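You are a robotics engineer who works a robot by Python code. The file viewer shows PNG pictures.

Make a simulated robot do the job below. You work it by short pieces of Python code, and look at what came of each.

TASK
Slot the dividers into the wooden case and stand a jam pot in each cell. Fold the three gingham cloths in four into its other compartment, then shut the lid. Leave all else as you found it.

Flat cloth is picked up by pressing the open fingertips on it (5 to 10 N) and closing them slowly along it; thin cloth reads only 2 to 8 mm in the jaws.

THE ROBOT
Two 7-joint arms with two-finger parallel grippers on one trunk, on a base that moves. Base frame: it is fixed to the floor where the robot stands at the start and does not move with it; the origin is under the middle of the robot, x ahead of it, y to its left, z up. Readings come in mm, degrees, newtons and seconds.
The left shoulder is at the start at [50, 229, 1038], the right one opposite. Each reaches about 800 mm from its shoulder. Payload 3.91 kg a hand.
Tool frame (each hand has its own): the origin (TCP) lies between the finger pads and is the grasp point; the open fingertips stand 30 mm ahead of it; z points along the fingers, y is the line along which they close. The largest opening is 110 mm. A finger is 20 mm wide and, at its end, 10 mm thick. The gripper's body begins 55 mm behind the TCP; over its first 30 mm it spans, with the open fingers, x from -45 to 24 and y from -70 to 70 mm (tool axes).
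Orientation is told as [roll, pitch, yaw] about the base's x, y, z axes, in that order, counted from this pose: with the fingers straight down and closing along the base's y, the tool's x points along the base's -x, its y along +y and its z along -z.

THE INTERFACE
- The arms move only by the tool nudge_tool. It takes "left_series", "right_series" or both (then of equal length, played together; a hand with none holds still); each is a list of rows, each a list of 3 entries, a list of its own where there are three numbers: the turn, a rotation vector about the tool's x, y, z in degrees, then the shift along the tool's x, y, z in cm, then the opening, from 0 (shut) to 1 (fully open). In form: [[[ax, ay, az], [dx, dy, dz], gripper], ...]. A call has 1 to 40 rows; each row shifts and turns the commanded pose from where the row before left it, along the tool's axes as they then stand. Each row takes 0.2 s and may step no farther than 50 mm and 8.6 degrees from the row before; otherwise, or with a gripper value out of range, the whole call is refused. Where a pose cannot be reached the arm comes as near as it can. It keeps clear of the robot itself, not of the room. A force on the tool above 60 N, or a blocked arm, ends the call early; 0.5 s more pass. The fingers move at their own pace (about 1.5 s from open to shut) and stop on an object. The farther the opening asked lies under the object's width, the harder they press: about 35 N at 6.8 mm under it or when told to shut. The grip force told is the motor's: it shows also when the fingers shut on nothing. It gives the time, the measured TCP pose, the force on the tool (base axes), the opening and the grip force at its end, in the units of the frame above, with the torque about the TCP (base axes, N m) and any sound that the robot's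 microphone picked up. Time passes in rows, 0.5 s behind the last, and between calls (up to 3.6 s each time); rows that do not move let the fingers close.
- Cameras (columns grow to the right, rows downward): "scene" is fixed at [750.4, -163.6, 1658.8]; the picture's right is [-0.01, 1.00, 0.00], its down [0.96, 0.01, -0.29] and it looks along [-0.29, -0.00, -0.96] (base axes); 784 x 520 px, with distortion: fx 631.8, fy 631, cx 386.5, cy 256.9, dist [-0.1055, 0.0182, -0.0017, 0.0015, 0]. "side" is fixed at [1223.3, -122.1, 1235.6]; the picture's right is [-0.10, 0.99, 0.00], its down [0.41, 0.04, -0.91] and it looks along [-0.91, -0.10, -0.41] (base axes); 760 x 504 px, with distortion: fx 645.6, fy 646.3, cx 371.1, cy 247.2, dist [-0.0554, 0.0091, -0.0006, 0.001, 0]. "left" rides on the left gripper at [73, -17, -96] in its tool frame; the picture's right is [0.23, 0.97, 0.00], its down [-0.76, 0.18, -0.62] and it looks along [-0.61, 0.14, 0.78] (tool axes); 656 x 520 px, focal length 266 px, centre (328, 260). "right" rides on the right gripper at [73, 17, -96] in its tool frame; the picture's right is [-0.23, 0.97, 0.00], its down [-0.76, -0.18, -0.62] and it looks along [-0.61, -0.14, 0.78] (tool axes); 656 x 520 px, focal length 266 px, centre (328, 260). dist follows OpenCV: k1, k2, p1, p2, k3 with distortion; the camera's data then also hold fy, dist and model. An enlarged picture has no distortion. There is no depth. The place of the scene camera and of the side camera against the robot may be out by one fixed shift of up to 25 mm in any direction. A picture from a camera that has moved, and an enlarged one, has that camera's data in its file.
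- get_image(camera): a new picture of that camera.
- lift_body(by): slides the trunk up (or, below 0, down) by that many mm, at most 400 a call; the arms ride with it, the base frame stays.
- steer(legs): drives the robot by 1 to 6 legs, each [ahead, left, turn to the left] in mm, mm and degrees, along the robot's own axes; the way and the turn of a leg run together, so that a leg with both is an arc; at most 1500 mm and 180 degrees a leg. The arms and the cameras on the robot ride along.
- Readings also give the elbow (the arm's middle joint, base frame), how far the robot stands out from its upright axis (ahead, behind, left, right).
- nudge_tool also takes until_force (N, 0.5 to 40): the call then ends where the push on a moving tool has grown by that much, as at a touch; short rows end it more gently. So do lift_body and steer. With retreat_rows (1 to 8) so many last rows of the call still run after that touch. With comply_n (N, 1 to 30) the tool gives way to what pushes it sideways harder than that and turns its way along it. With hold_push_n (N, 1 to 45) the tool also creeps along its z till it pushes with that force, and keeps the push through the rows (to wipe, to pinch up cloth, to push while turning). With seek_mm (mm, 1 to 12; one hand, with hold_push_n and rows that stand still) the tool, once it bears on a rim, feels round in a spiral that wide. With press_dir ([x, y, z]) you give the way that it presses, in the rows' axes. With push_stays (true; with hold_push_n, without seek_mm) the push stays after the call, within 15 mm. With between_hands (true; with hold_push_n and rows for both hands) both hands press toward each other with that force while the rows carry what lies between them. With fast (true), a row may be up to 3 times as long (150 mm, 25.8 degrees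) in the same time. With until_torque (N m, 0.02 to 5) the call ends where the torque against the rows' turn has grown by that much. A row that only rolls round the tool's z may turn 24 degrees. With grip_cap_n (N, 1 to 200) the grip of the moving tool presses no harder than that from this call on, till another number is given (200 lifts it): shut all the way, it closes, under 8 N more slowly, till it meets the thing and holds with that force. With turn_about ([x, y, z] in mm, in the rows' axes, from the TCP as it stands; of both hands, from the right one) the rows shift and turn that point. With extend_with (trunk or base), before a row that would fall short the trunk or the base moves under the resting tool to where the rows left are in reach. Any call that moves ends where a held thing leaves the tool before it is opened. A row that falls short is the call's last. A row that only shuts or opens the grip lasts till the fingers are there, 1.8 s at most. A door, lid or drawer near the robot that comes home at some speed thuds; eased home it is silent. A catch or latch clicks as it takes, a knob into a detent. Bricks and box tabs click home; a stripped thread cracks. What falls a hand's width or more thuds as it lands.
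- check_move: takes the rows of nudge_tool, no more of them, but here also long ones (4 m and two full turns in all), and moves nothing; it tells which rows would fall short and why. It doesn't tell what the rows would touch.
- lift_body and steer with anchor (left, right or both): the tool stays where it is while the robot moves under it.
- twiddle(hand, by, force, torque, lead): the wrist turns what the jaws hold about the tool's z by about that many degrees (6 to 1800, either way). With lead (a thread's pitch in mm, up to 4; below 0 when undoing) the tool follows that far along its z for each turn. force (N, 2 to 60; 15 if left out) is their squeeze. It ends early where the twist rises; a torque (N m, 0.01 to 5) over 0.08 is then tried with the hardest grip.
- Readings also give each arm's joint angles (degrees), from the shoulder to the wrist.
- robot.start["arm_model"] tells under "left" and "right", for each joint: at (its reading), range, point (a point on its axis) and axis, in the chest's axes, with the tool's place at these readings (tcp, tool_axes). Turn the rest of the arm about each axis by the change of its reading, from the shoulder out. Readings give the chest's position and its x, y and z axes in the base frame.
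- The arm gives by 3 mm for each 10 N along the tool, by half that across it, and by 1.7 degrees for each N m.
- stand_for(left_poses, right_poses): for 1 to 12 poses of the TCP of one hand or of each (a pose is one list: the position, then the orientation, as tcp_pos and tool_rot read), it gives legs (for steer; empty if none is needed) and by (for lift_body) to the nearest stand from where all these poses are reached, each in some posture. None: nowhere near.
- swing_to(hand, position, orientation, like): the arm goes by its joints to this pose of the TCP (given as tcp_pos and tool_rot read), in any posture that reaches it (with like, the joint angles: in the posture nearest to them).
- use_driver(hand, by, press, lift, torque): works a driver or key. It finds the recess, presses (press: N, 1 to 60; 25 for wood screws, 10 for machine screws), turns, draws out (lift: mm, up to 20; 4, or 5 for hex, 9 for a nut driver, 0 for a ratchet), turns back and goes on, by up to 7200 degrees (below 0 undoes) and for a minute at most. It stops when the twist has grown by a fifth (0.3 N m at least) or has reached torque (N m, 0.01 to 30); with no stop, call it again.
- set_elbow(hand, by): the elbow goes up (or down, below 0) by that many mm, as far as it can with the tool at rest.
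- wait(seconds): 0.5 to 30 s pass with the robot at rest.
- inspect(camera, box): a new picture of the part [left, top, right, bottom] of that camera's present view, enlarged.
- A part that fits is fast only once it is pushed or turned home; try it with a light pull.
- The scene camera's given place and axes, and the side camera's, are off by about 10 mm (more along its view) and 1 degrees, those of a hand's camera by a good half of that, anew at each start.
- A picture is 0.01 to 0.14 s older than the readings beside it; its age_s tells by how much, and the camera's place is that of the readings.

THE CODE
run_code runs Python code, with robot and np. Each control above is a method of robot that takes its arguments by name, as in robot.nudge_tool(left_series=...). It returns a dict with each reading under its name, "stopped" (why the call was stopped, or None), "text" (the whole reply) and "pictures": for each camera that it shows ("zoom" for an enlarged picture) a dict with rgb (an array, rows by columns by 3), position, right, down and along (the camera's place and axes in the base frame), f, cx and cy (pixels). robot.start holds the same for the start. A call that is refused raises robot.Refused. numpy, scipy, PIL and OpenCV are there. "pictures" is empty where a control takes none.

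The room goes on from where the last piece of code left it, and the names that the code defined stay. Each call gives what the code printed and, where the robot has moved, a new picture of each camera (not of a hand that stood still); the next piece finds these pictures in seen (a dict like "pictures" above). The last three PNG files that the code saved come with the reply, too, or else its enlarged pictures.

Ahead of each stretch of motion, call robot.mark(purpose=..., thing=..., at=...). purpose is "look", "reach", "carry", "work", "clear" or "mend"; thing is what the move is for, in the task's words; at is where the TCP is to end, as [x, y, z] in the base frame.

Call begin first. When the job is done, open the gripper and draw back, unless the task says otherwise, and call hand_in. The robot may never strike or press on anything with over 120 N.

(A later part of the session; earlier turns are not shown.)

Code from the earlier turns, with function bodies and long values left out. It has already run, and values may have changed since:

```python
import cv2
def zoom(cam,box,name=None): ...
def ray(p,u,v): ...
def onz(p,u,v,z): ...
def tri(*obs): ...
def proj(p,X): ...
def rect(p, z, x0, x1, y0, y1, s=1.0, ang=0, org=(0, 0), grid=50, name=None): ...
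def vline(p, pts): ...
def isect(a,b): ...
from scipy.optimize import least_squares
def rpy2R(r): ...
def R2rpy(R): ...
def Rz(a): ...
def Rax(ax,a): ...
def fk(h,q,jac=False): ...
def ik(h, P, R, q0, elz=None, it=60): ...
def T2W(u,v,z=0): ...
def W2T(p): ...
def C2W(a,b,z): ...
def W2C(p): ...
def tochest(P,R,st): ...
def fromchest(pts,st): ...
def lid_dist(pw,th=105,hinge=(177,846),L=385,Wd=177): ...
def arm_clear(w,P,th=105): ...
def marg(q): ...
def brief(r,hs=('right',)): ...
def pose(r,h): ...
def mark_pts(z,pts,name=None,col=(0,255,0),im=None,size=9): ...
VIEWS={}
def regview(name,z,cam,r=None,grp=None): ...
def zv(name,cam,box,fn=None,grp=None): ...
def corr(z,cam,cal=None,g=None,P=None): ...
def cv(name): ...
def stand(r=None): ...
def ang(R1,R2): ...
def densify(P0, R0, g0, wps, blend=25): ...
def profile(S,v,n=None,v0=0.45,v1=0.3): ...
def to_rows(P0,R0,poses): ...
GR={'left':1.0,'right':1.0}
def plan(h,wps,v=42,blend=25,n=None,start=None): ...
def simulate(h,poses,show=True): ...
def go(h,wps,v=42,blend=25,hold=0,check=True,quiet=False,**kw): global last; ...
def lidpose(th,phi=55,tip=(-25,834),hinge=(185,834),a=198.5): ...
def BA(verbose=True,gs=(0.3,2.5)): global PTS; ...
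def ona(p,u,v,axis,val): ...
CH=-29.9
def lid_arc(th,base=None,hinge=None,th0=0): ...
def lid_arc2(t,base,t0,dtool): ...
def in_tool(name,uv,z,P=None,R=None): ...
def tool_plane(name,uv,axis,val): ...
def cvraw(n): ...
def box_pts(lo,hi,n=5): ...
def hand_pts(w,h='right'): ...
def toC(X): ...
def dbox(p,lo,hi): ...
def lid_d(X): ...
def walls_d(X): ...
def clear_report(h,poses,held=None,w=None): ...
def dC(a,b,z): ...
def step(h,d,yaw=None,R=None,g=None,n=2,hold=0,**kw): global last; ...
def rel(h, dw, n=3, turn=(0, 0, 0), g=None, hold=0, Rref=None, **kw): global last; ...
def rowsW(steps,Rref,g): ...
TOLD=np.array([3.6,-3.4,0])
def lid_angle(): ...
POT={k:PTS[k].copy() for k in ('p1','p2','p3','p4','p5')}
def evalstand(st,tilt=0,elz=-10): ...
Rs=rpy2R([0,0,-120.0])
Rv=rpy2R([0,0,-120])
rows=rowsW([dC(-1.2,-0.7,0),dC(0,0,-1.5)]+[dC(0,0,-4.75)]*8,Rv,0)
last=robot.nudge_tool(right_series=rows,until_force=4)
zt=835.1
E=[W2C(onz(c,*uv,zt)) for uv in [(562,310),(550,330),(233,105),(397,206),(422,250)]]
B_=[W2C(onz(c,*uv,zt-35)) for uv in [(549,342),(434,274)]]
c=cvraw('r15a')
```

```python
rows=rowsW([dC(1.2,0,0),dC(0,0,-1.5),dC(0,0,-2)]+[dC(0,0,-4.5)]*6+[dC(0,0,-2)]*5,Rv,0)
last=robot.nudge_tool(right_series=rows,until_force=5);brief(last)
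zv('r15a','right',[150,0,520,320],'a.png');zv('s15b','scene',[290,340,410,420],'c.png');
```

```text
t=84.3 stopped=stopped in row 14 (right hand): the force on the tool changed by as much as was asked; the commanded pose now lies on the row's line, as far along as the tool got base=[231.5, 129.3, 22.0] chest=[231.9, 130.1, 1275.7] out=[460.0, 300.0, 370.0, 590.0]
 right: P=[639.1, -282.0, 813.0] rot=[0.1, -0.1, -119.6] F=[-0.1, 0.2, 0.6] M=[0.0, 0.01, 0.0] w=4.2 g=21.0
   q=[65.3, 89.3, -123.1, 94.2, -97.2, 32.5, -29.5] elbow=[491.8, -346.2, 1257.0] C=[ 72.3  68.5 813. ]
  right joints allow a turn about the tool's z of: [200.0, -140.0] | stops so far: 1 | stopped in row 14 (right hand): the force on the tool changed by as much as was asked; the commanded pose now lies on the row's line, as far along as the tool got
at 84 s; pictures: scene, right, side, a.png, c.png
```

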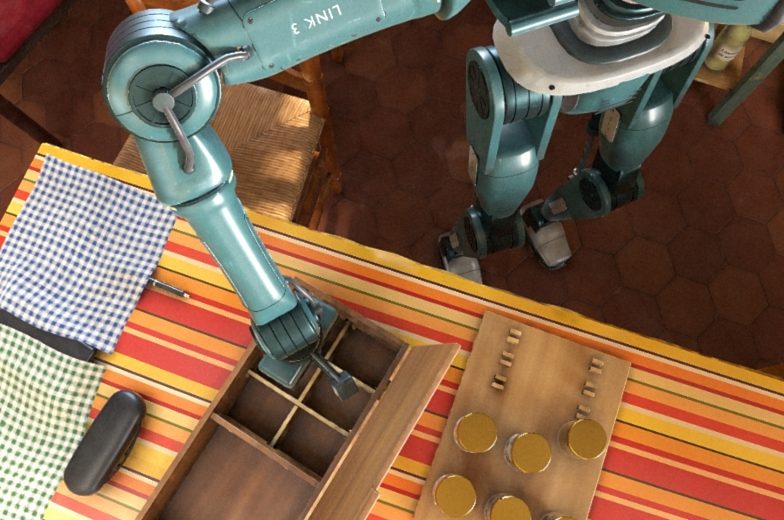

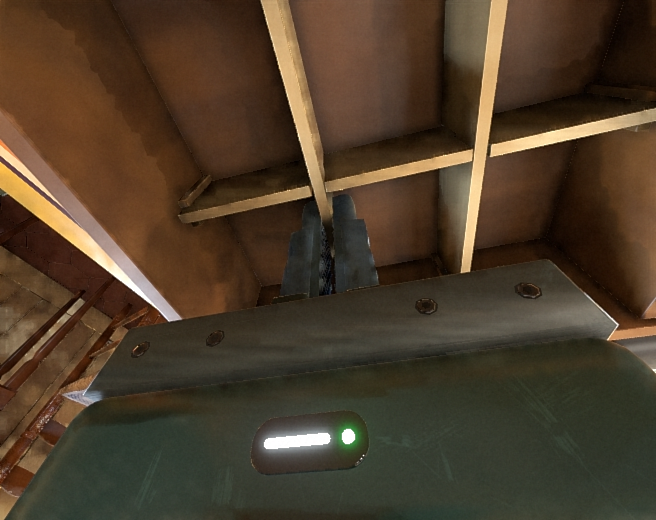

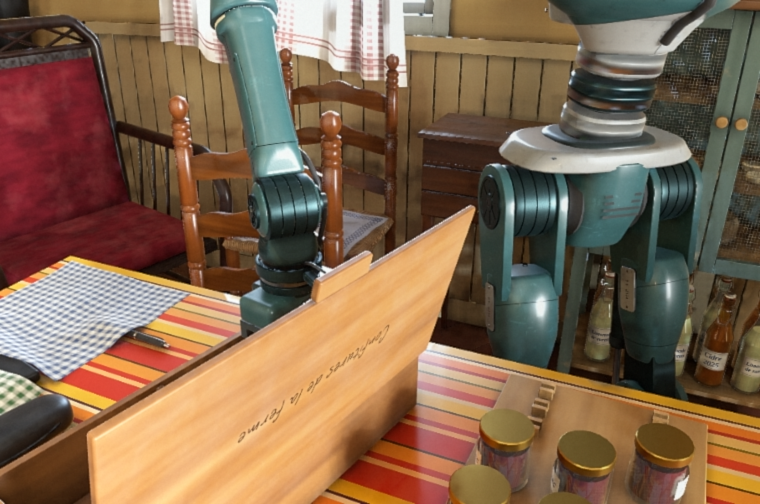

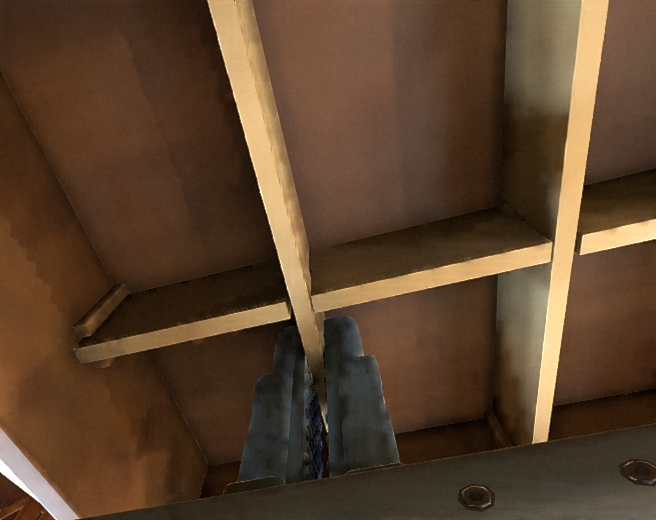

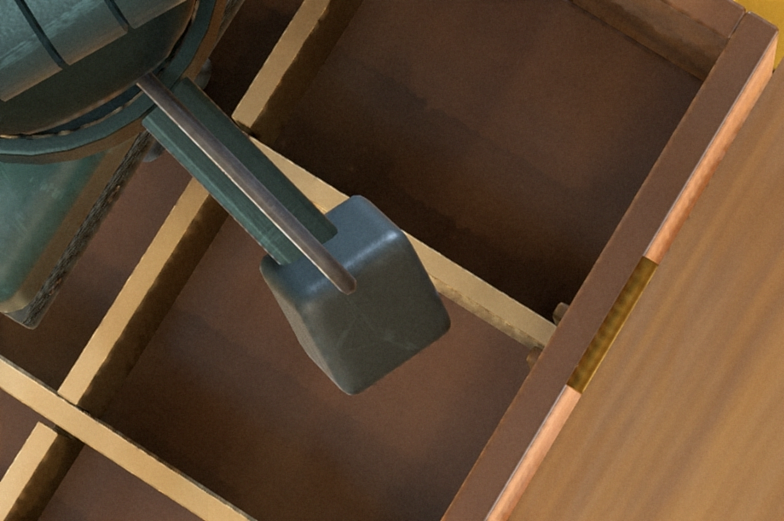

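```python
robot.mark(purpose='clear',thing='the second short divider',at=[639.,-282.,885.])
last=robot.nudge_tool(right_series=[[[0,0,0],[0,0,0],0.18]]);GR['right']=0.18
Rq=rpy2R([0,0,CH]);P,R=pose(last,'right')
def pot_hover(k): return np.r_[(POT[k]+TOLD)[:2],874]
h3=pot_hover('p3')
wps=[(P+[0,0,75],Rs,0.18),(C2W(-60,95,897),rpy2R([0,0,-95]),0.3),(C2W(-100,240,900),rpy2R([0,0,-55]),0.5),(h3+[-8,-14,26],Rq,0.62),(h3,Rq,0.62)]
rows,poses=plan('right',wps,v=44,blend=40);clear_report('right',poses);print(robot.check_move(right_series=rows)['text'])
```

```text
hand-lid [34, 43, 43, 34, 31, 61, 43, 33, 18, 28, 33, 36, 35, 48, 76, 115, 135, 144] 
hand-walls [45, 46, 34, 23, 26, 35, 44, 50, 59, 80, 100, 101, 109, 130, 160, 194, 208, 213] 
arm-lid [119, 127, 130, 125, 120, 115, 100, 85, 75, 70, 70, 67, 66, 74, 88, 103, 100, 96] 
held [] 
q [  75.1   42.  -107.7   87.4 -101.1   62.2  -78.2] err 0.0
every row is in reach
at 85 s; pictures: scene, right, side
```

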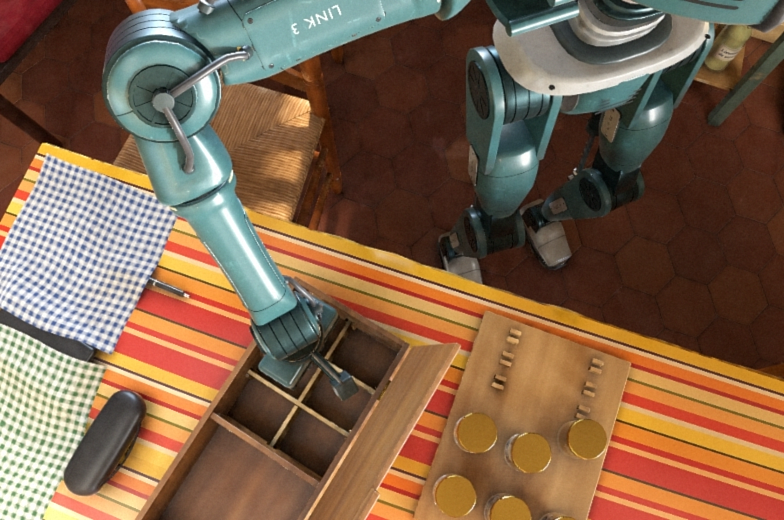

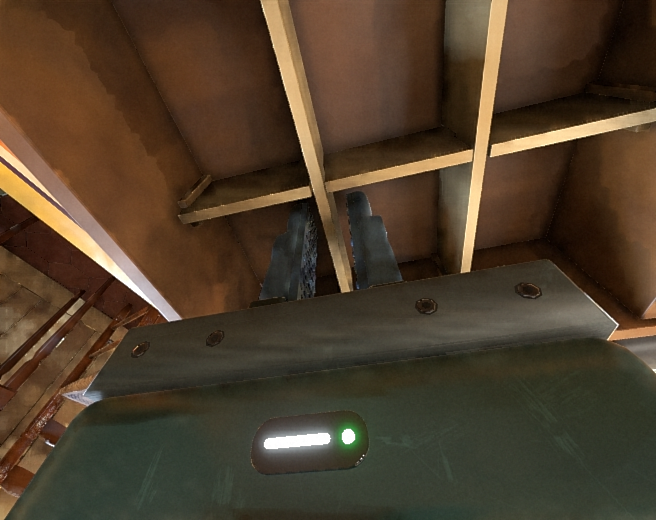

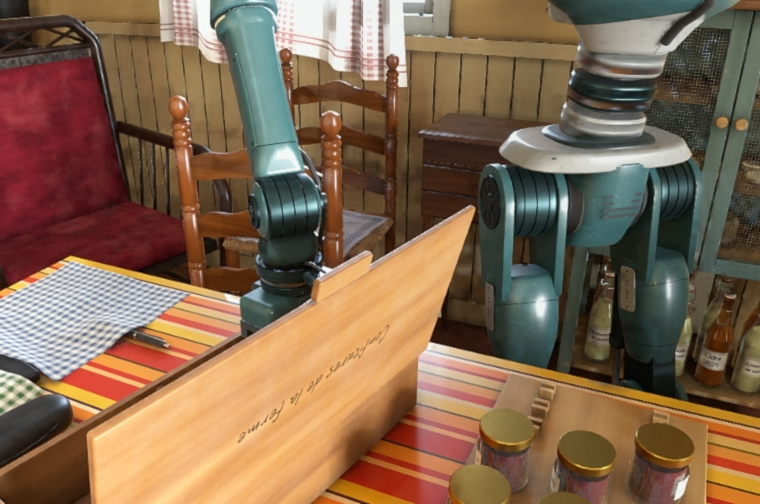

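```python
robot.mark(purpose='reach',thing='a jam pot',at=[float(h3[0]),float(h3[1]),845.])
wps[1]=(C2W(-68,95,897),rpy2R([0,0,-95]),0.3);wps[2]=(C2W(-108,240,900),rpy2R([0,0,-55]),0.5)
go('right',wps,v=44,blend=40)
zv('p3a','right',[220,110,450,310],'a.png');
```

```text
t=88.9 stopped=None base=[231.5, 129.2, 22.0] chest=[231.9, 129.9, 1275.7] out=[530.0, 300.0, 370.0, 490.0]
 right: P=[753.0, 89.2, 874.4] rot=[-0.2, 0.3, -30.0] F=[-0.5, 0.6, 0.3] M=[-0.08, -0.06, 0.01] w=68.2 g=0.1
   q=[74.8, 41.8, -107.1, 87.1, -100.8, 62.7, -78.5] elbow=[652.0, -155.9, 1206.0] C=[-14.  447.  874.4]
  right joints allow a turn about the tool's z of: [250.0, -90.0] | stops so far: 1
at 89 s; pictures: scene, right, side, a.png
```

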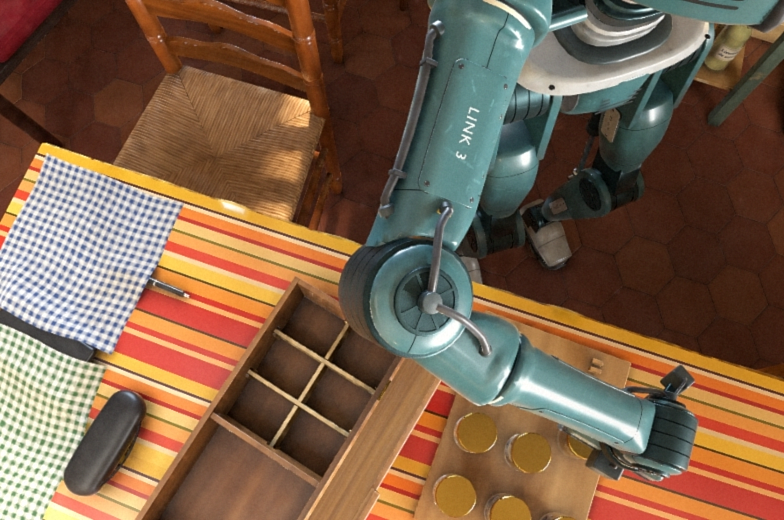

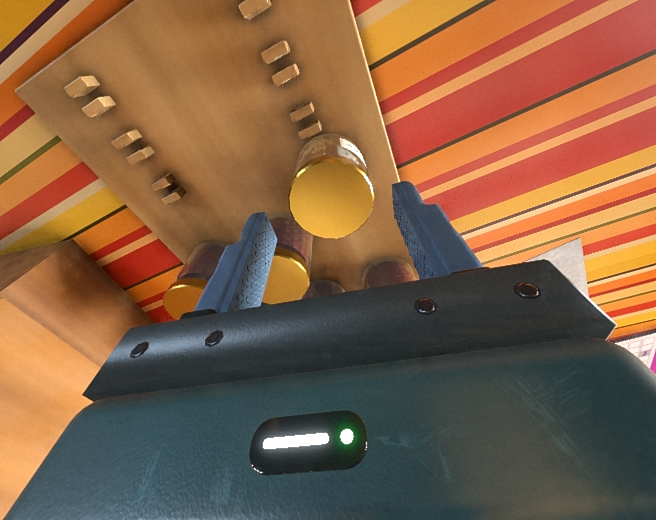

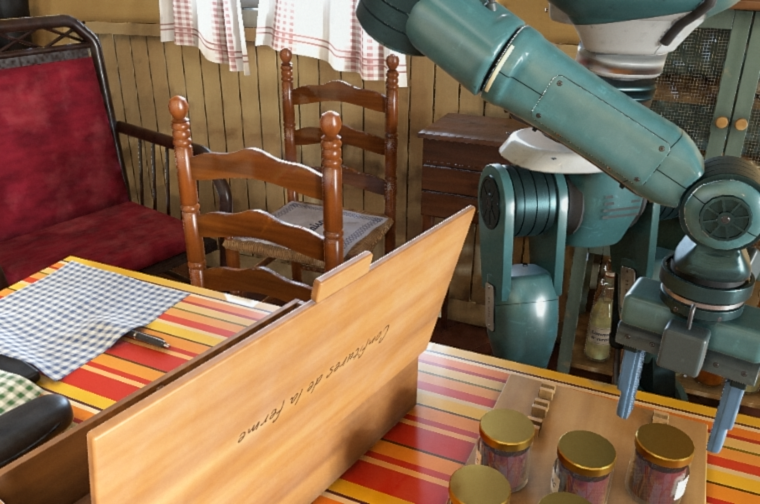

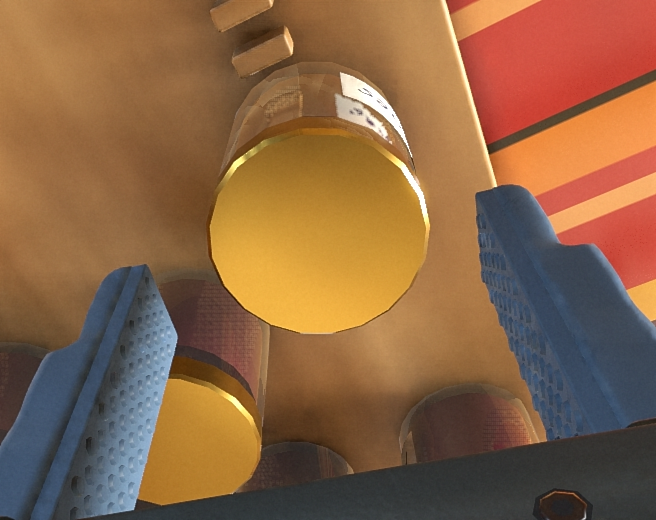

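```python
def fitc(pts):
    pts=np.array(pts)[:,:2];f=lambda x:np.linalg.norm(pts-x[:2],axis=1)-x[2]
    s=least_squares(f,[*pts.mean(0),27],loss='soft_l1',f_scale=0.3);return s.x,np.abs(s.fun).mean()
def lid_fit(name,zt=826.5,guess=None,save=None):
    # radial edge search on the far and side parts of the lid's top
    v=VIEWS[name];c=cvraw(name);im=v['z']['rgb'].astype(np.float32);g=np.array(guess if guess is not None else v['P'])[:2]
    hsv=cv2.cvtColor(v['z']['rgb'],cv2.COLOR_RGB2HSV).astype(np.float32)
    for it in range(3):
        pts=[];ctr=proj(c,[*g,zt])[0];ref=im[int(ctr[1])-8:int(ctr[1])+8,int(ctr[0])-8:int(ctr[0])+8].reshape(-1,3).mean(0);ref=ref/ref.sum()
        for t in np.radians(np.arange(0,360,8)):
            rr=np.arange(20,33,0.1);X=np.c_[g[0]+rr*np.cos(t),g[1]+rr*np.sin(t),np.full_like(rr,zt)];uv=proj(c,X).astype(np.float32)
            col=cv2.remap(im,uv[None,:,0],uv[None,:,1],cv2.INTER_LINEAR)[0];d=np.linalg.norm(col[4:]-col[:-4],axis=1)
            k=np.argmax(d>max(25,0.5*d.max()))
            if d[k]>25: pts.append(X[k+3])
        x,e_=fitc(pts);g=x[:2]
    if save: mark_pts(c,np.array(pts),save,size=4)
    X=np.r_[g,zt];print('centre',X,'r',round(x[2],1),'err',round(e_,2),'in tool',v['R'].T@(X-v['P']));return X
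c=cvraw('p3a');x,e_=fitc([onz(c,*uv,826.5) for uv in [(208,240),(220,283),(270,325),(319,333),(380,314),(415,277),(430,220),(410,175),(365,138),(320,130),(265,143),(222,183)]]);print(x,e_)
X=lid_fit('p3a',save='a.png');print(tool_plane('p3a',(147,265),2,30),tool_plane('p3a',(476,193),2,30))
```

```text
[755.2  88.2  25.8] 0.2248200921431837
centre [754.9  88.4 826.5] r 25.6 err 0.65 in tool [-2.3  0.5 47.9]
[  8.9 -34.3  30. ] [ 9.  34.8 30. ]
at 89 s; pictures: a.png
```

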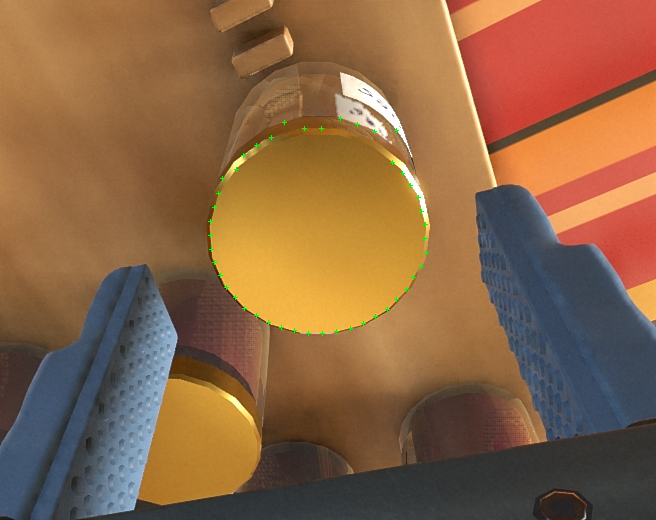

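```python
Xg=np.r_[X[:2]+dC(0.4,0,0)[:2],842]
go('right',[(np.r_[Xg[:2],858],Rq,0.6),(Xg,Rq,0.57)],v=14,blend=8,quiet=True)
last=robot.nudge_tool(right_series=[[[0,0,0],[0,0,0],0.3]],grip_cap_n=20);GR['right']=0.3;brief(last)
zv('p3b','right',[220,110,450,310],'a.png');zv('t','side',[590,370,760,504],'b.png');
```

```text
t=91.6 stopped=None base=[231.5, 129.3, 22.0] chest=[232.0, 130.0, 1275.7] out=[530.0, 300.0, 370.0, 480.0]
 right: P=[755.6, 87.4, 842.5] rot=[0.4, 0.1, -30.1] F=[-0.3, 0.8, 0.6] M=[-0.12, -0.02, 0.01] w=50.0 g=21.5
   q=[71.2, 40.0, -107.6, 82.6, -102.3, 58.8, -79.7] elbow=[649.9, -148.1, 1189.0] C=[-10.8 446.8 842.5]
  right joints allow a turn about the tool's z of: [260.0, -90.0] | stops so far: 1
at 92 s; pictures: scene, right, side, a.png, b.png
```

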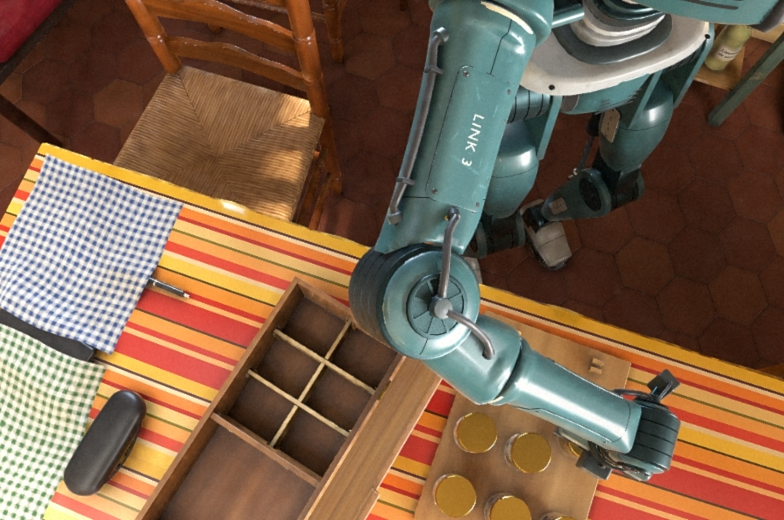

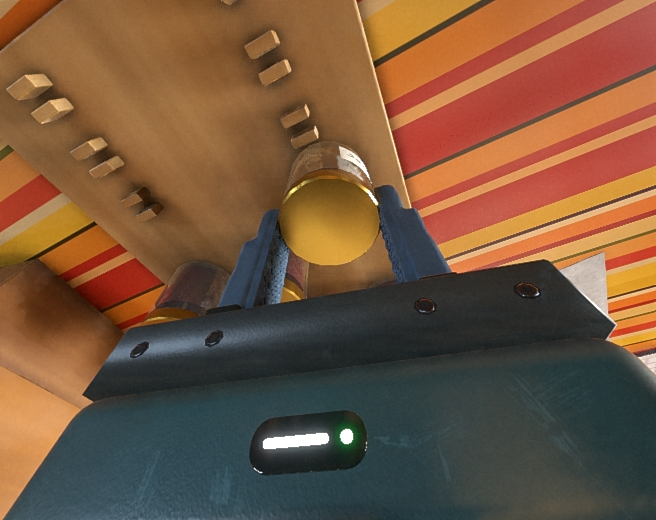

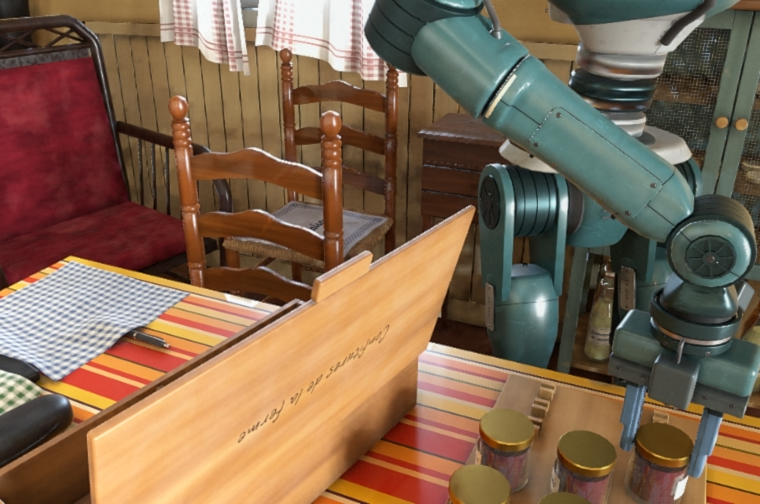

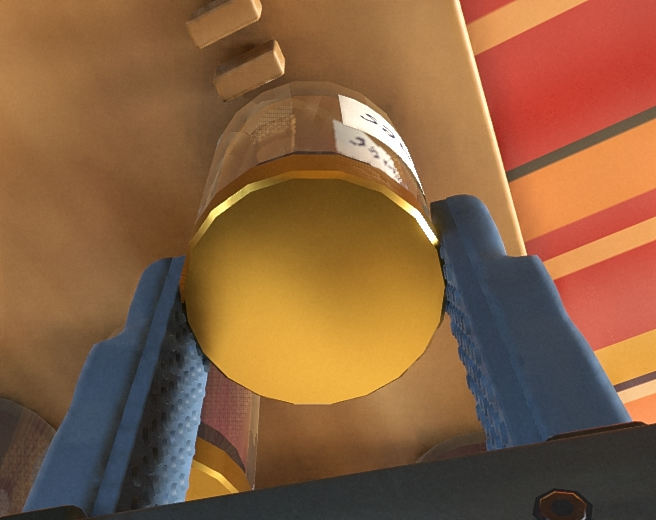

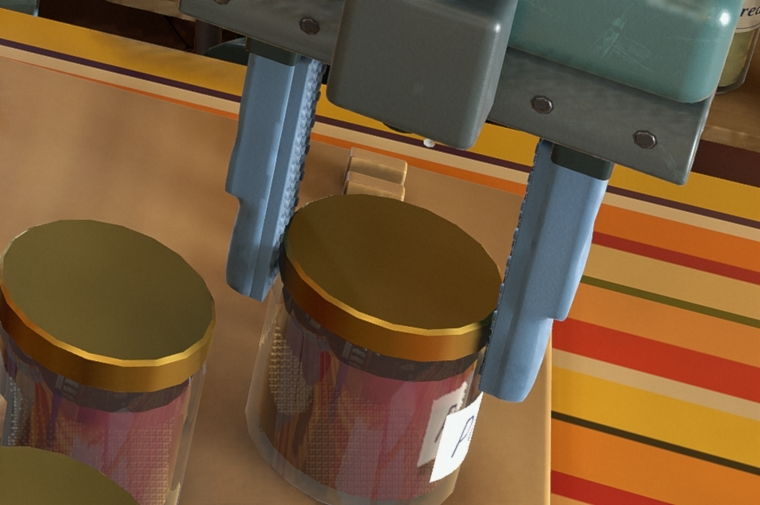

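```python
X=lid_fit('p3b');off3=W2C(X)[:2]-W2C(np.array(last['right_tcp_pos']))[:2];print(off3)
HP=np.array([[27*np.cos(t),27*np.sin(t),z] for t in np.radians(np.arange(0,360,20)) for z in (16,40,60,79)])
CELL={'FF':(171.4,59),'FB':(171.4,133.5),'MF':(102.7,59),'MB':(102.7,133.5),'NF':(34,59),'NB':(34,133.5)}
COFF=np.array([3.6,-2.5])
def carry_wps(cell,off):
    P,R=pose(last,'right');p=W2C(P);t=np.array(CELL[cell])+COFF-off;g=GR['right']
    w=[(np.r_[P[:2],936],Rq,g)]
    if p[0]>60: w.append((C2W(-30,max(p[1]-30,345),936),Rq,g))
    w+=[(C2W(-92,280,936),Rq,g),(C2W(-80,125,936),Rq,g)]
    if t[0]>60: w.append((C2W(10,min(t[1],100),936),Rq,g))
    w+=[(C2W(*t,936),Rq,g),(C2W(*t,886),Rq,g)]
    return w
wps=carry_wps('FF',off3);rows,poses=plan('right',wps,v=42,blend=30);clear_report('right',poses,HP,51);print(len(rows),robot.check_move(right_series=rows)['text'])
```

```text
centre [755.4  87.5 826.5] r 25.4 err 0.41 in tool [ 0.2 -0.1 16. ]
[-0.2 -0. ]
hand-lid [146, 140, 132, 100, 64, 42, 39, 35, 32, 45, 56, 65, 88, 105, 107, 107, 107, 104, 97, 94] 
hand-walls [212, 225, 225, 197, 165, 139, 120, 106, 98, 96, 91, 76, 68, 68, 68, 68, 68, 56, 31, 19] 
arm-lid [87, 108, 127, 121, 109, 101, 98, 94, 93, 104, 123, 134, 149, 164, 166, 166, 163, 157, 148, 145] 
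held [213, 204, 188, 157, 125, 98, 79, 62, 52, 52, 47, 25, 19, 19, 25, 25, 25, 7, 1, 1] 
q [  74.8   91.3 -115.4   78.9  -80.2   50.4 -144.2] err 0.0
20 every row is in reach
at 92 s; pictures: scene, side
```

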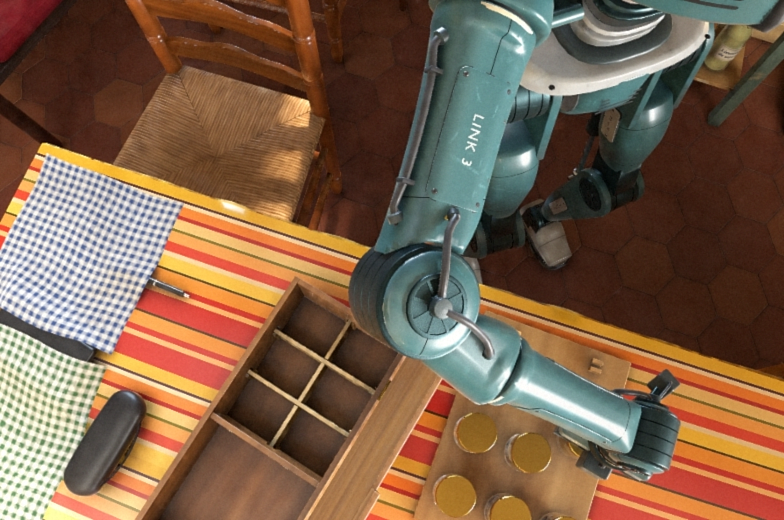

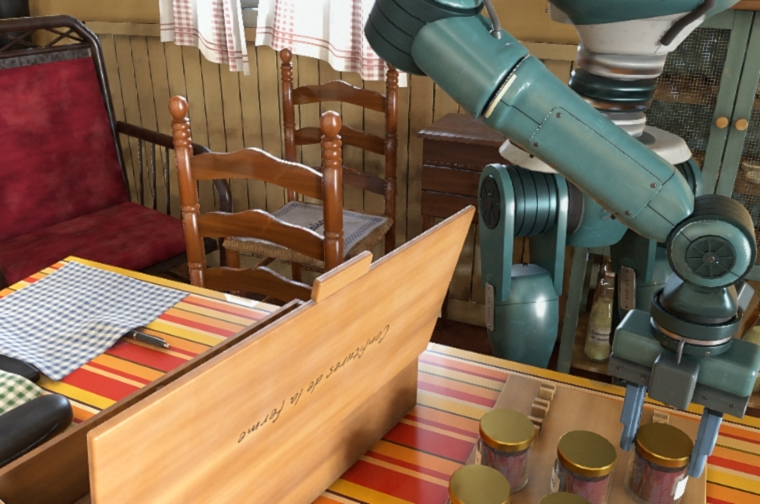

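```python
def carry_wps(cell,off):
    P,R=pose(last,'right');p=W2C(P);t=np.array(CELL[cell])+COFF-off;g=GR['right']
    w=[(np.r_[P[:2],936],Rq,g)]
    if p[0]>80: w.append((C2W(-10,max(p[1]-35,345),936),Rq,g))
    w+=[(C2W(-92,285 if p[1]>350 else 305,936),Rq,g),(C2W(-80,125,936),Rq,g)]
    if t[0]>60 and t[1]>100: w.append((C2W(10,108,936),Rq,g))
    elif t[1]>100: w.append((C2W(-15,112,936),Rq,g))
    w+=[(C2W(t[0]-12,t[1]-(3 if t[1]>100 else -1),935),Rq,g),(C2W(*t,923),Rq,g)]
    return w
wps=carry_wps('FF',off3)
robot.mark(purpose='carry',thing='a jam pot',at=[float(x) for x in np.r_[wps[-1][0][:2],843]])
go('right',wps,v=42,blend=30)
zv('c1','right',[170,40,500,310],'a.png');zv('c1s','scene',[190,370,330,480],'b.png');
```

```text
t=95.8 stopped=None base=[231.5, 129.3, 22.0] chest=[232.1, 129.8, 1276.0] out=[460.0, 300.0, 370.0, 670.0]
 right: P=[724.3, -344.0, 923.8] rot=[-0.2, -0.1, -29.5] F=[-0.4, 0.8, -2.2] M=[-0.1, -0.05, 0.01] w=50.0 g=20.7
   q=[78.0, 95.4, -110.6, 82.9, -84.5, 58.0, -142.9] elbow=[468.0, -356.0, 1271.0] C=[177.1  57.2 923.8]
  right joints allow a turn about the tool's z of: [310.0, -30.0] | stops so far: 1
at 96 s; pictures: scene, right, side, a.png, b.png
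```

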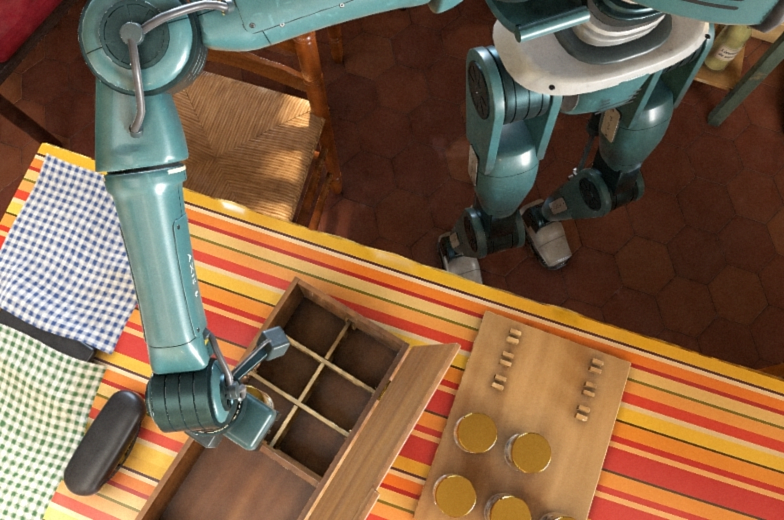

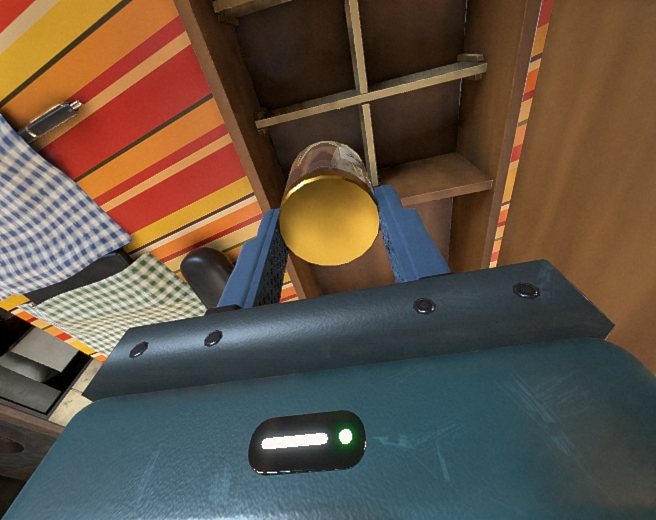

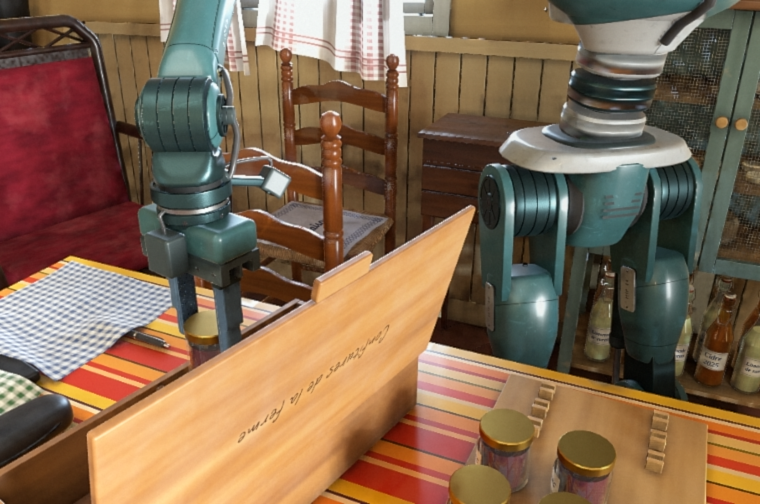

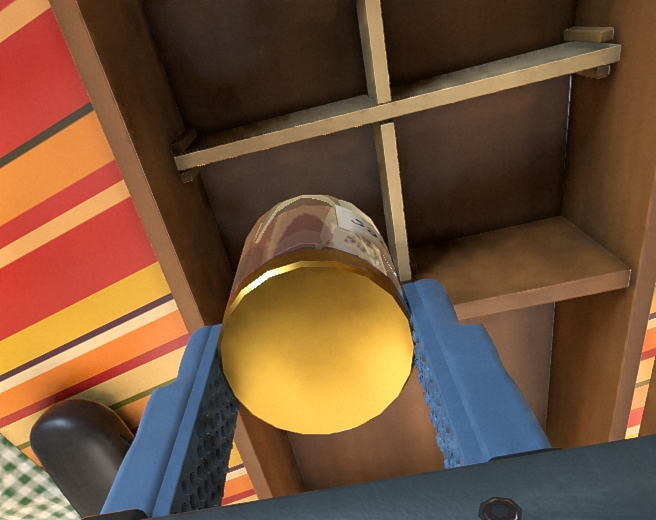

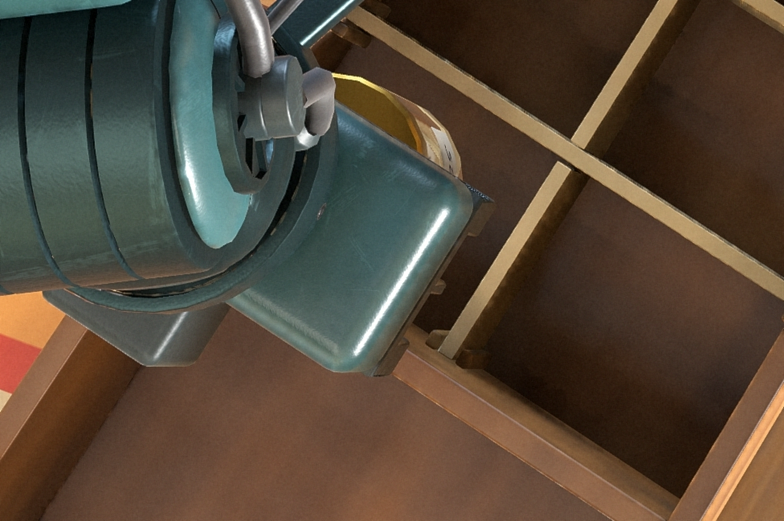

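```python
c=cvraw('c1')
print('divider far edge',[W2C(onz(c,*uv,799)) for uv in [(178,170),(380,123),(619,60)]],'partition near edge',[W2C(onz(c,*uv,838)) for uv in [(453,305),(629,268)]],'long',[W2C(onz(c,*uv,799)) for uv in [(381,125),(394,123)]],'front wall',[W2C(onz(c,*uv,838)) for uv in [(80,0),(203,325)]])
X=lid_fit('c1',zt=last['right_tcp_pos'][2]-16);print(W2C(X))
c=cv('c1s');print('lid edge',[W2C(onz(c,*uv,908)) for uv in [(340,75),(380,87),(410,115),(420,150)]],'bottom edge',[W2C(onz(c,*uv,846)) for uv in [(420,104),(445,128),(461,165)]])
```

```text
divider far edge [array([142.5,   8.1, 799. ]), array([143.8,  90.1, 799. ]), array([143. , 177.2, 799. ])] partition near edge [array([205.9, 106.2, 838. ]), array([205.2, 171.8, 838. ])] long [array([144.6,  90.4, 799. ]), array([145. ,  95.3, 799. ])] front wall [array([ 89.3,   8.7, 838. ]), array([192.5,   7.1, 838. ])]
centre [ 724.1 -344.2  907.8] r 25.4 err 0.33 in tool [ 0.1 -0.2 16. ]
[177.   56.9 907.8]
lid edge [array([149. ,  50.1, 908. ]), array([146.1,  60.9, 908. ]), array([147.9,  71.7, 908. ]), array([154. ,  79.1, 908. ])] bottom edge [array([146.4,  59.3, 846. ]), array([148.2,  69.2, 846. ]), array([154.3,  78.8, 846. ])]
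at 96 s; pictures: none, as the robot has not moved
```

```python
def set_down(da=0,db=0,zc=841.1):
    global last
    g=GR['right'];z=last['right_tcp_pos'][2];d=z-856
    rows=rowsW([dC(da,db,-6),dC(0,0,-(d-6)*0.25),dC(0,0,-(d-6)*0.3),dC(0,0,-(d-6)*0.28),dC(0,0,-(d-6)*0.17)],Rq,g)
    last=robot.nudge_tool(right_series=rows)
    if last['stopped']: brief(last);return False
    z=last['right_tcp_pos'][2];F0=last['right_force'];n=int(np.ceil((z-zc+5)/3.5))
    last=robot.nudge_tool(right_series=rowsW([dC(0,0,-3.5)]*n,Rq,g),until_force=4);brief(last)
    ok=bool(last['stopped']) and abs(last['right_tcp_pos'][2]-zc)<3
    if ok: last=robot.nudge_tool(right_series=[[[0,0,0],[0,0,0],0.525]]);GR['right']=0.525;brief(last)
    print('ok',ok,F0);return ok
set_down(-1.4,0)
zv('c1','right',[170,40,500,310],'a.png');
```

```text
t=98.9 stopped=stopped in row 6 (right hand): the force on the tool changed by as much as was asked; the commanded pose now lies on the row's line, as far along as the tool got base=[231.5, 129.3, 22.0] chest=[231.9, 130.0, 1275.9] out=[460.0, 300.0, 370.0, 670.0]
 right: P=[724.0, -343.1, 842.2] rot=[-0.2, -0.2, -29.4] F=[0.1, -0.1, -2.1] M=[0.0, 0.01, 0.0] w=50.0 g=21.0
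   q=[67.4, 84.4, -117.1, 72.4, -73.7, 42.5, -147.3] elbow=[516.1, -333.0, 1249.0] C=[176.4  57.8 842.2]
  right joints allow a turn about the tool's z of: [320.0, -20.0] | stops so far: 1 | stopped in row 6 (right hand): the force on the tool changed by as much as was asked; the commanded pose now lies on the row's line, as far along as the tool got
t=99.5 stopped=None base=[231.5, 129.3, 22.0] chest=[232.0, 129.9, 1276.0] out=[460.0, 300.0, 370.0, 670.0]
 right: P=[723.1, -343.0, 842.0] rot=[-0.2, -0.2, -29.4] F=[0.1, -0.1, -0.4] M=[-0.01, 0.02, -0.01] w=57.7 g=0.0
   q=[67.4, 84.5, -117.1, 72.5, -73.7, 42.4, -147.3] elbow=[515.1, -334.0, 1249.2] C=[175.5  57.4 842. ]
  right joints allow a turn about the tool's z of: [320.0, -20.0] | stops so far: 1
ok True [-0.4, 0.7, -1.5]
at 100 s; pictures: scene, right, side, a.png
```

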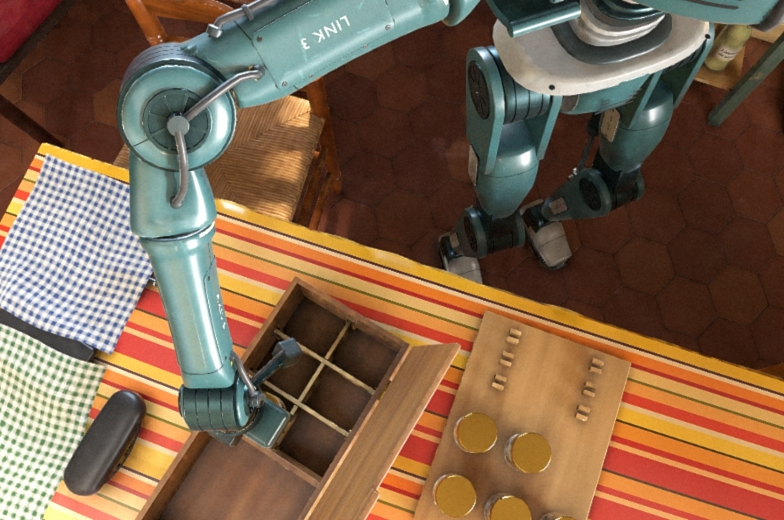

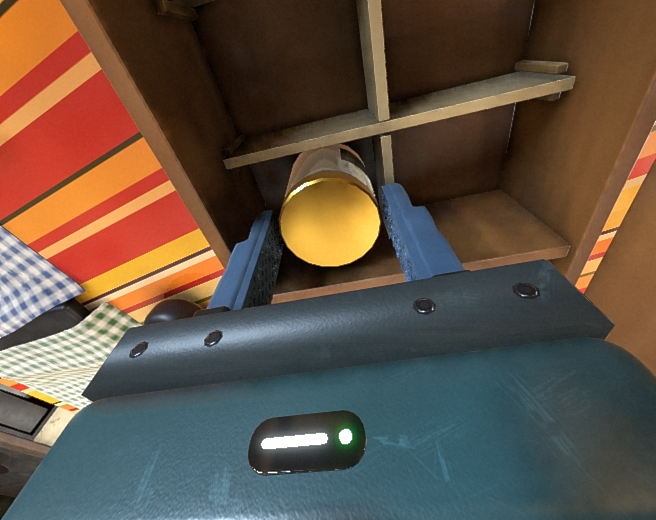

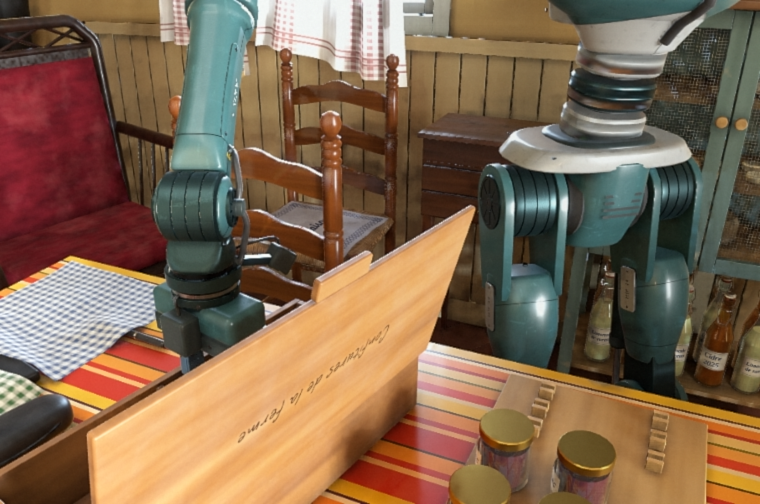

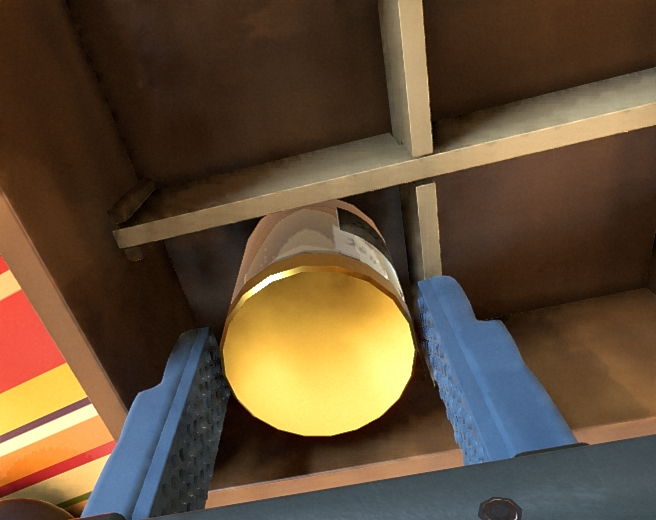

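```python
TOLDP=np.r_[(Xg-POT['p3'])[:2],0];print(TOLDP)
def pot_hover(k): return np.r_[(POT[k]+TOLDP)[:2],872]
def return_wps(k):
    P,R=pose(last,'right');p=W2C(P);h=pot_hover(k);t=W2C(h);g=0.57
    w=[(np.r_[P[:2],895],Rq,GR['right'])]
    if p[1]>100: w.append((C2W(10 if p[0]>60 else -15,104,897),Rq,g))
    w+=[(C2W(-80,120,897),Rq,g),(C2W(-92,285 if t[1]>350 else 310,897),Rq,g)]
    if t[0]>80: w.append((C2W(-10,max(t[1]-35,345),897),Rq,g))
    w+=[(C2W(t[0]-12,t[1]+(5 if t[1]<350 else -5),892),Rq,g),(h,Rq,g)]
    return w
def goto_pot(k,minclear=12):
    wps=return_wps(k);rows,poses=plan('right',wps+[(wps[-1][0]-[0,0,30],Rq,0.57)],v=44,blend=30);clear_report('right',poses)
    return wps
wps=goto_pot('p2')
```

```text
[ 5.5 -4.4  0. ]
hand-lid [86, 92, 85, 75, 64, 54, 47, 50, 46, 31, 34, 34, 27, 36, 62, 87, 96, 99] 
hand-walls [5, 22, 31, 37, 45, 28, 34, 62, 73, 76, 80, 93, 99, 115, 141, 160, 159, 154] 
arm-lid [137, 143, 138, 128, 119, 110, 104, 104, 86, 67, 64, 66, 61, 65, 76, 78, 62, 54] 
held [] 
q [  72.5   49.  -110.3   83.3  -99.2   55.7  -88.8] err 0.0
at 100 s; pictures: none, as the robot has not moved
```

```python
def fetch(k,wps):
    h=wps[-1][0]
    robot.mark(purpose='reach',thing='a jam pot',at=[float(h[0]),float(h[1]),842.])
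    go('right',wps,v=44,blend=30)
    zv('pa','right',[220,110,450,310]);X=lid_fit('pa',save='a.png')
    rows,poses=plan('right',[(np.r_[X[:2],842],Rq,0.57)],v=15);clear_report('right',poses);return X
X=fetch('p2',wps)
```

```text
t=103.3 stopped=None base=[231.5, 129.2, 22.0] chest=[232.0, 129.9, 1275.8] out=[520.0, 300.0, 370.0, 530.0]
 right: P=[775.2, 14.0, 872.6] rot=[0.1, 0.3, -30.3] F=[-0.3, -0.1, -0.3] M=[0.02, -0.03, 0.0] w=60.9 g=0.0
   q=[74.9, 51.4, -108.0, 86.9, -98.7, 59.9, -88.5] elbow=[635.0, -204.0, 1216.0] C=[ 42.7 392.9 872.6]
  right joints allow a turn about the tool's z of: [260.0, -80.0] | stops so far: 1
centre [773.1  13.6 826.5] r 25.3 err 0.23 in tool [ 1.4 -1.5 46.1]
hand-lid [93, 95, 98, 99] 
hand-walls [161, 159, 155, 154] 
arm-lid [69, 62, 55, 53] 
held [] 
q [  71.5   49.3 -108.9   83.3  -99.9   56.3  -89. ] err 0.0
at 103 s; pictures: scene, right, side, a.png
```

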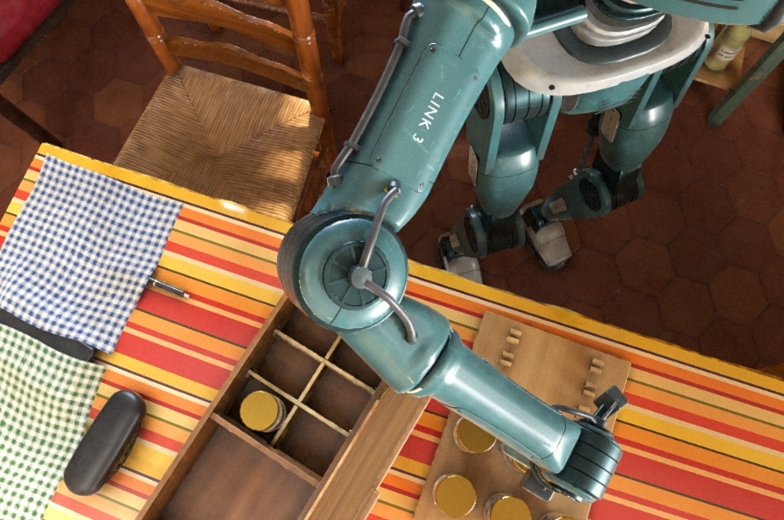

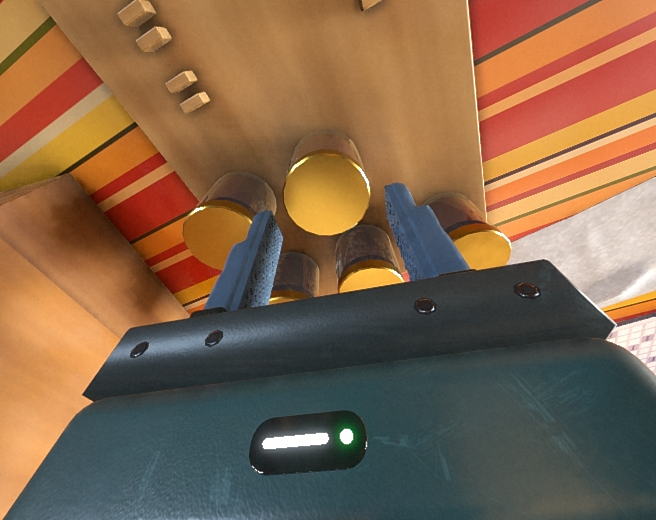

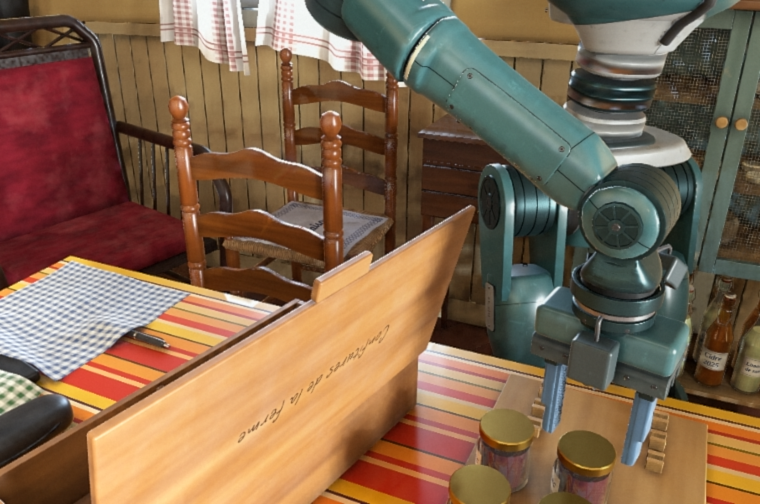

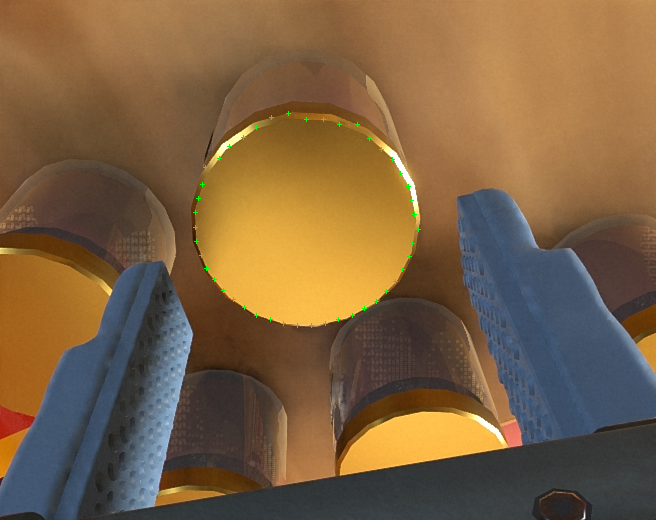

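```python
def grab(X):
    global last
    Xg=np.r_[X[:2]+dC(0.2,0,0)[:2],842.3]
    go('right',[(np.r_[Xg[:2],860],Rq,0.57),(Xg,Rq,0.57)],v=14,blend=8,quiet=True)
    last=robot.nudge_tool(right_series=[[[0,0,0],[0,0,0],0.3]]);GR['right']=0.3;brief(last)
    zv('pb','right',[220,110,450,310]);X2=lid_fit('pb');return W2C(X2)[:2]-W2C(np.array(last['right_tcp_pos']))[:2]
def carry(cell,off):
    wps=carry_wps(cell,off);rows,poses=plan('right',wps,v=42,blend=30);clear_report('right',poses,HP,51)
    hl=min(lid_d(p+hand_pts(51)@r.T).min() for p,r,g in poses)
    if hl<12 or not 48<last['right_grip_width']<53: print('not carried',hl);return
    robot.mark(purpose='carry',thing='a jam pot',at=[float(x) for x in np.r_[wps[-1][0][:2],842]])
    go('right',wps,v=42,blend=30);print('target',W2C(wps[-1][0]))
    zv('c1','right',[150,20,520,320],'a.png');zv('c1s','scene',[210,280,420,490],'b.png')
COFF=np.array([4.0,-2.5])
off=grab(X);print(off);carry('FB',off)
```

```text
t=105.5 stopped=None base=[231.5, 129.3, 22.0] chest=[231.9, 130.0, 1275.7] out=[520.0, 300.0, 370.0, 520.0]
 right: P=[772.9, 13.6, 842.2] rot=[-0.1, -0.5, -29.8] F=[0.4, 0.3, -0.3] M=[-0.01, 0.03, 0.0] w=50.4 g=20.3
   q=[71.5, 49.1, -108.7, 83.5, -100.7, 56.6, -88.5] elbow=[636.1, -194.0, 1201.0] C=[ 40.9 391.4 842.2]
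  right joints allow a turn about the tool's z of: [260.0, -80.0] | stops so far: 1
centre [773.   13.3 826.5] r 25.4 err 0.15 in tool [-0.1 -0.2 15.7]
[ 0.3 -0.2]
hand-lid [94, 85, 80, 61, 36, 20, 34, 35, 33, 40, 53, 51, 53, 55, 51, 46, 41, 36, 32] 
hand-walls [161, 170, 175, 160, 138, 122, 117, 107, 99, 96, 93, 78, 68, 69, 73, 71, 69, 64, 56] 
arm-lid [64, 86, 108, 107, 98, 93, 95, 94, 92, 101, 118, 122, 121, 123, 119, 115, 104, 98, 91] 
held [160, 151, 139, 118, 94, 79, 74, 64, 53, 51, 49, 28, 18, 18, 39, 37, 32, 17, 6] 
q [  78.9   87.9 -109.3   84.4  -87.2   59.7 -132.2] err 0.0
t=109.7 stopped=None base=[231.5, 129.3, 22.0] chest=[232.3, 129.9, 1276.3] out=[460.0, 300.0, 370.0, 630.0]
 right: P=[760.8, -279.1, 922.0] rot=[-0.2, 0.2, -29.8] F=[0.2, -0.1, -2.1] M=[0.01, 0.02, -0.01] w=50.4 g=20.0
   q=[74.8, 87.2, -105.1, 83.7, -87.2, 60.1, -132.5] elbow=[508.0, -339.1, 1262.0] C=[176.4 131.6 922. ]
  right joints allow a turn about the tool's z of: [300.0, -40.0] | stops so far: 1
target [175.1 131.2 923. ]
at 110 s; pictures: scene, right, side, a.png, b.png
```

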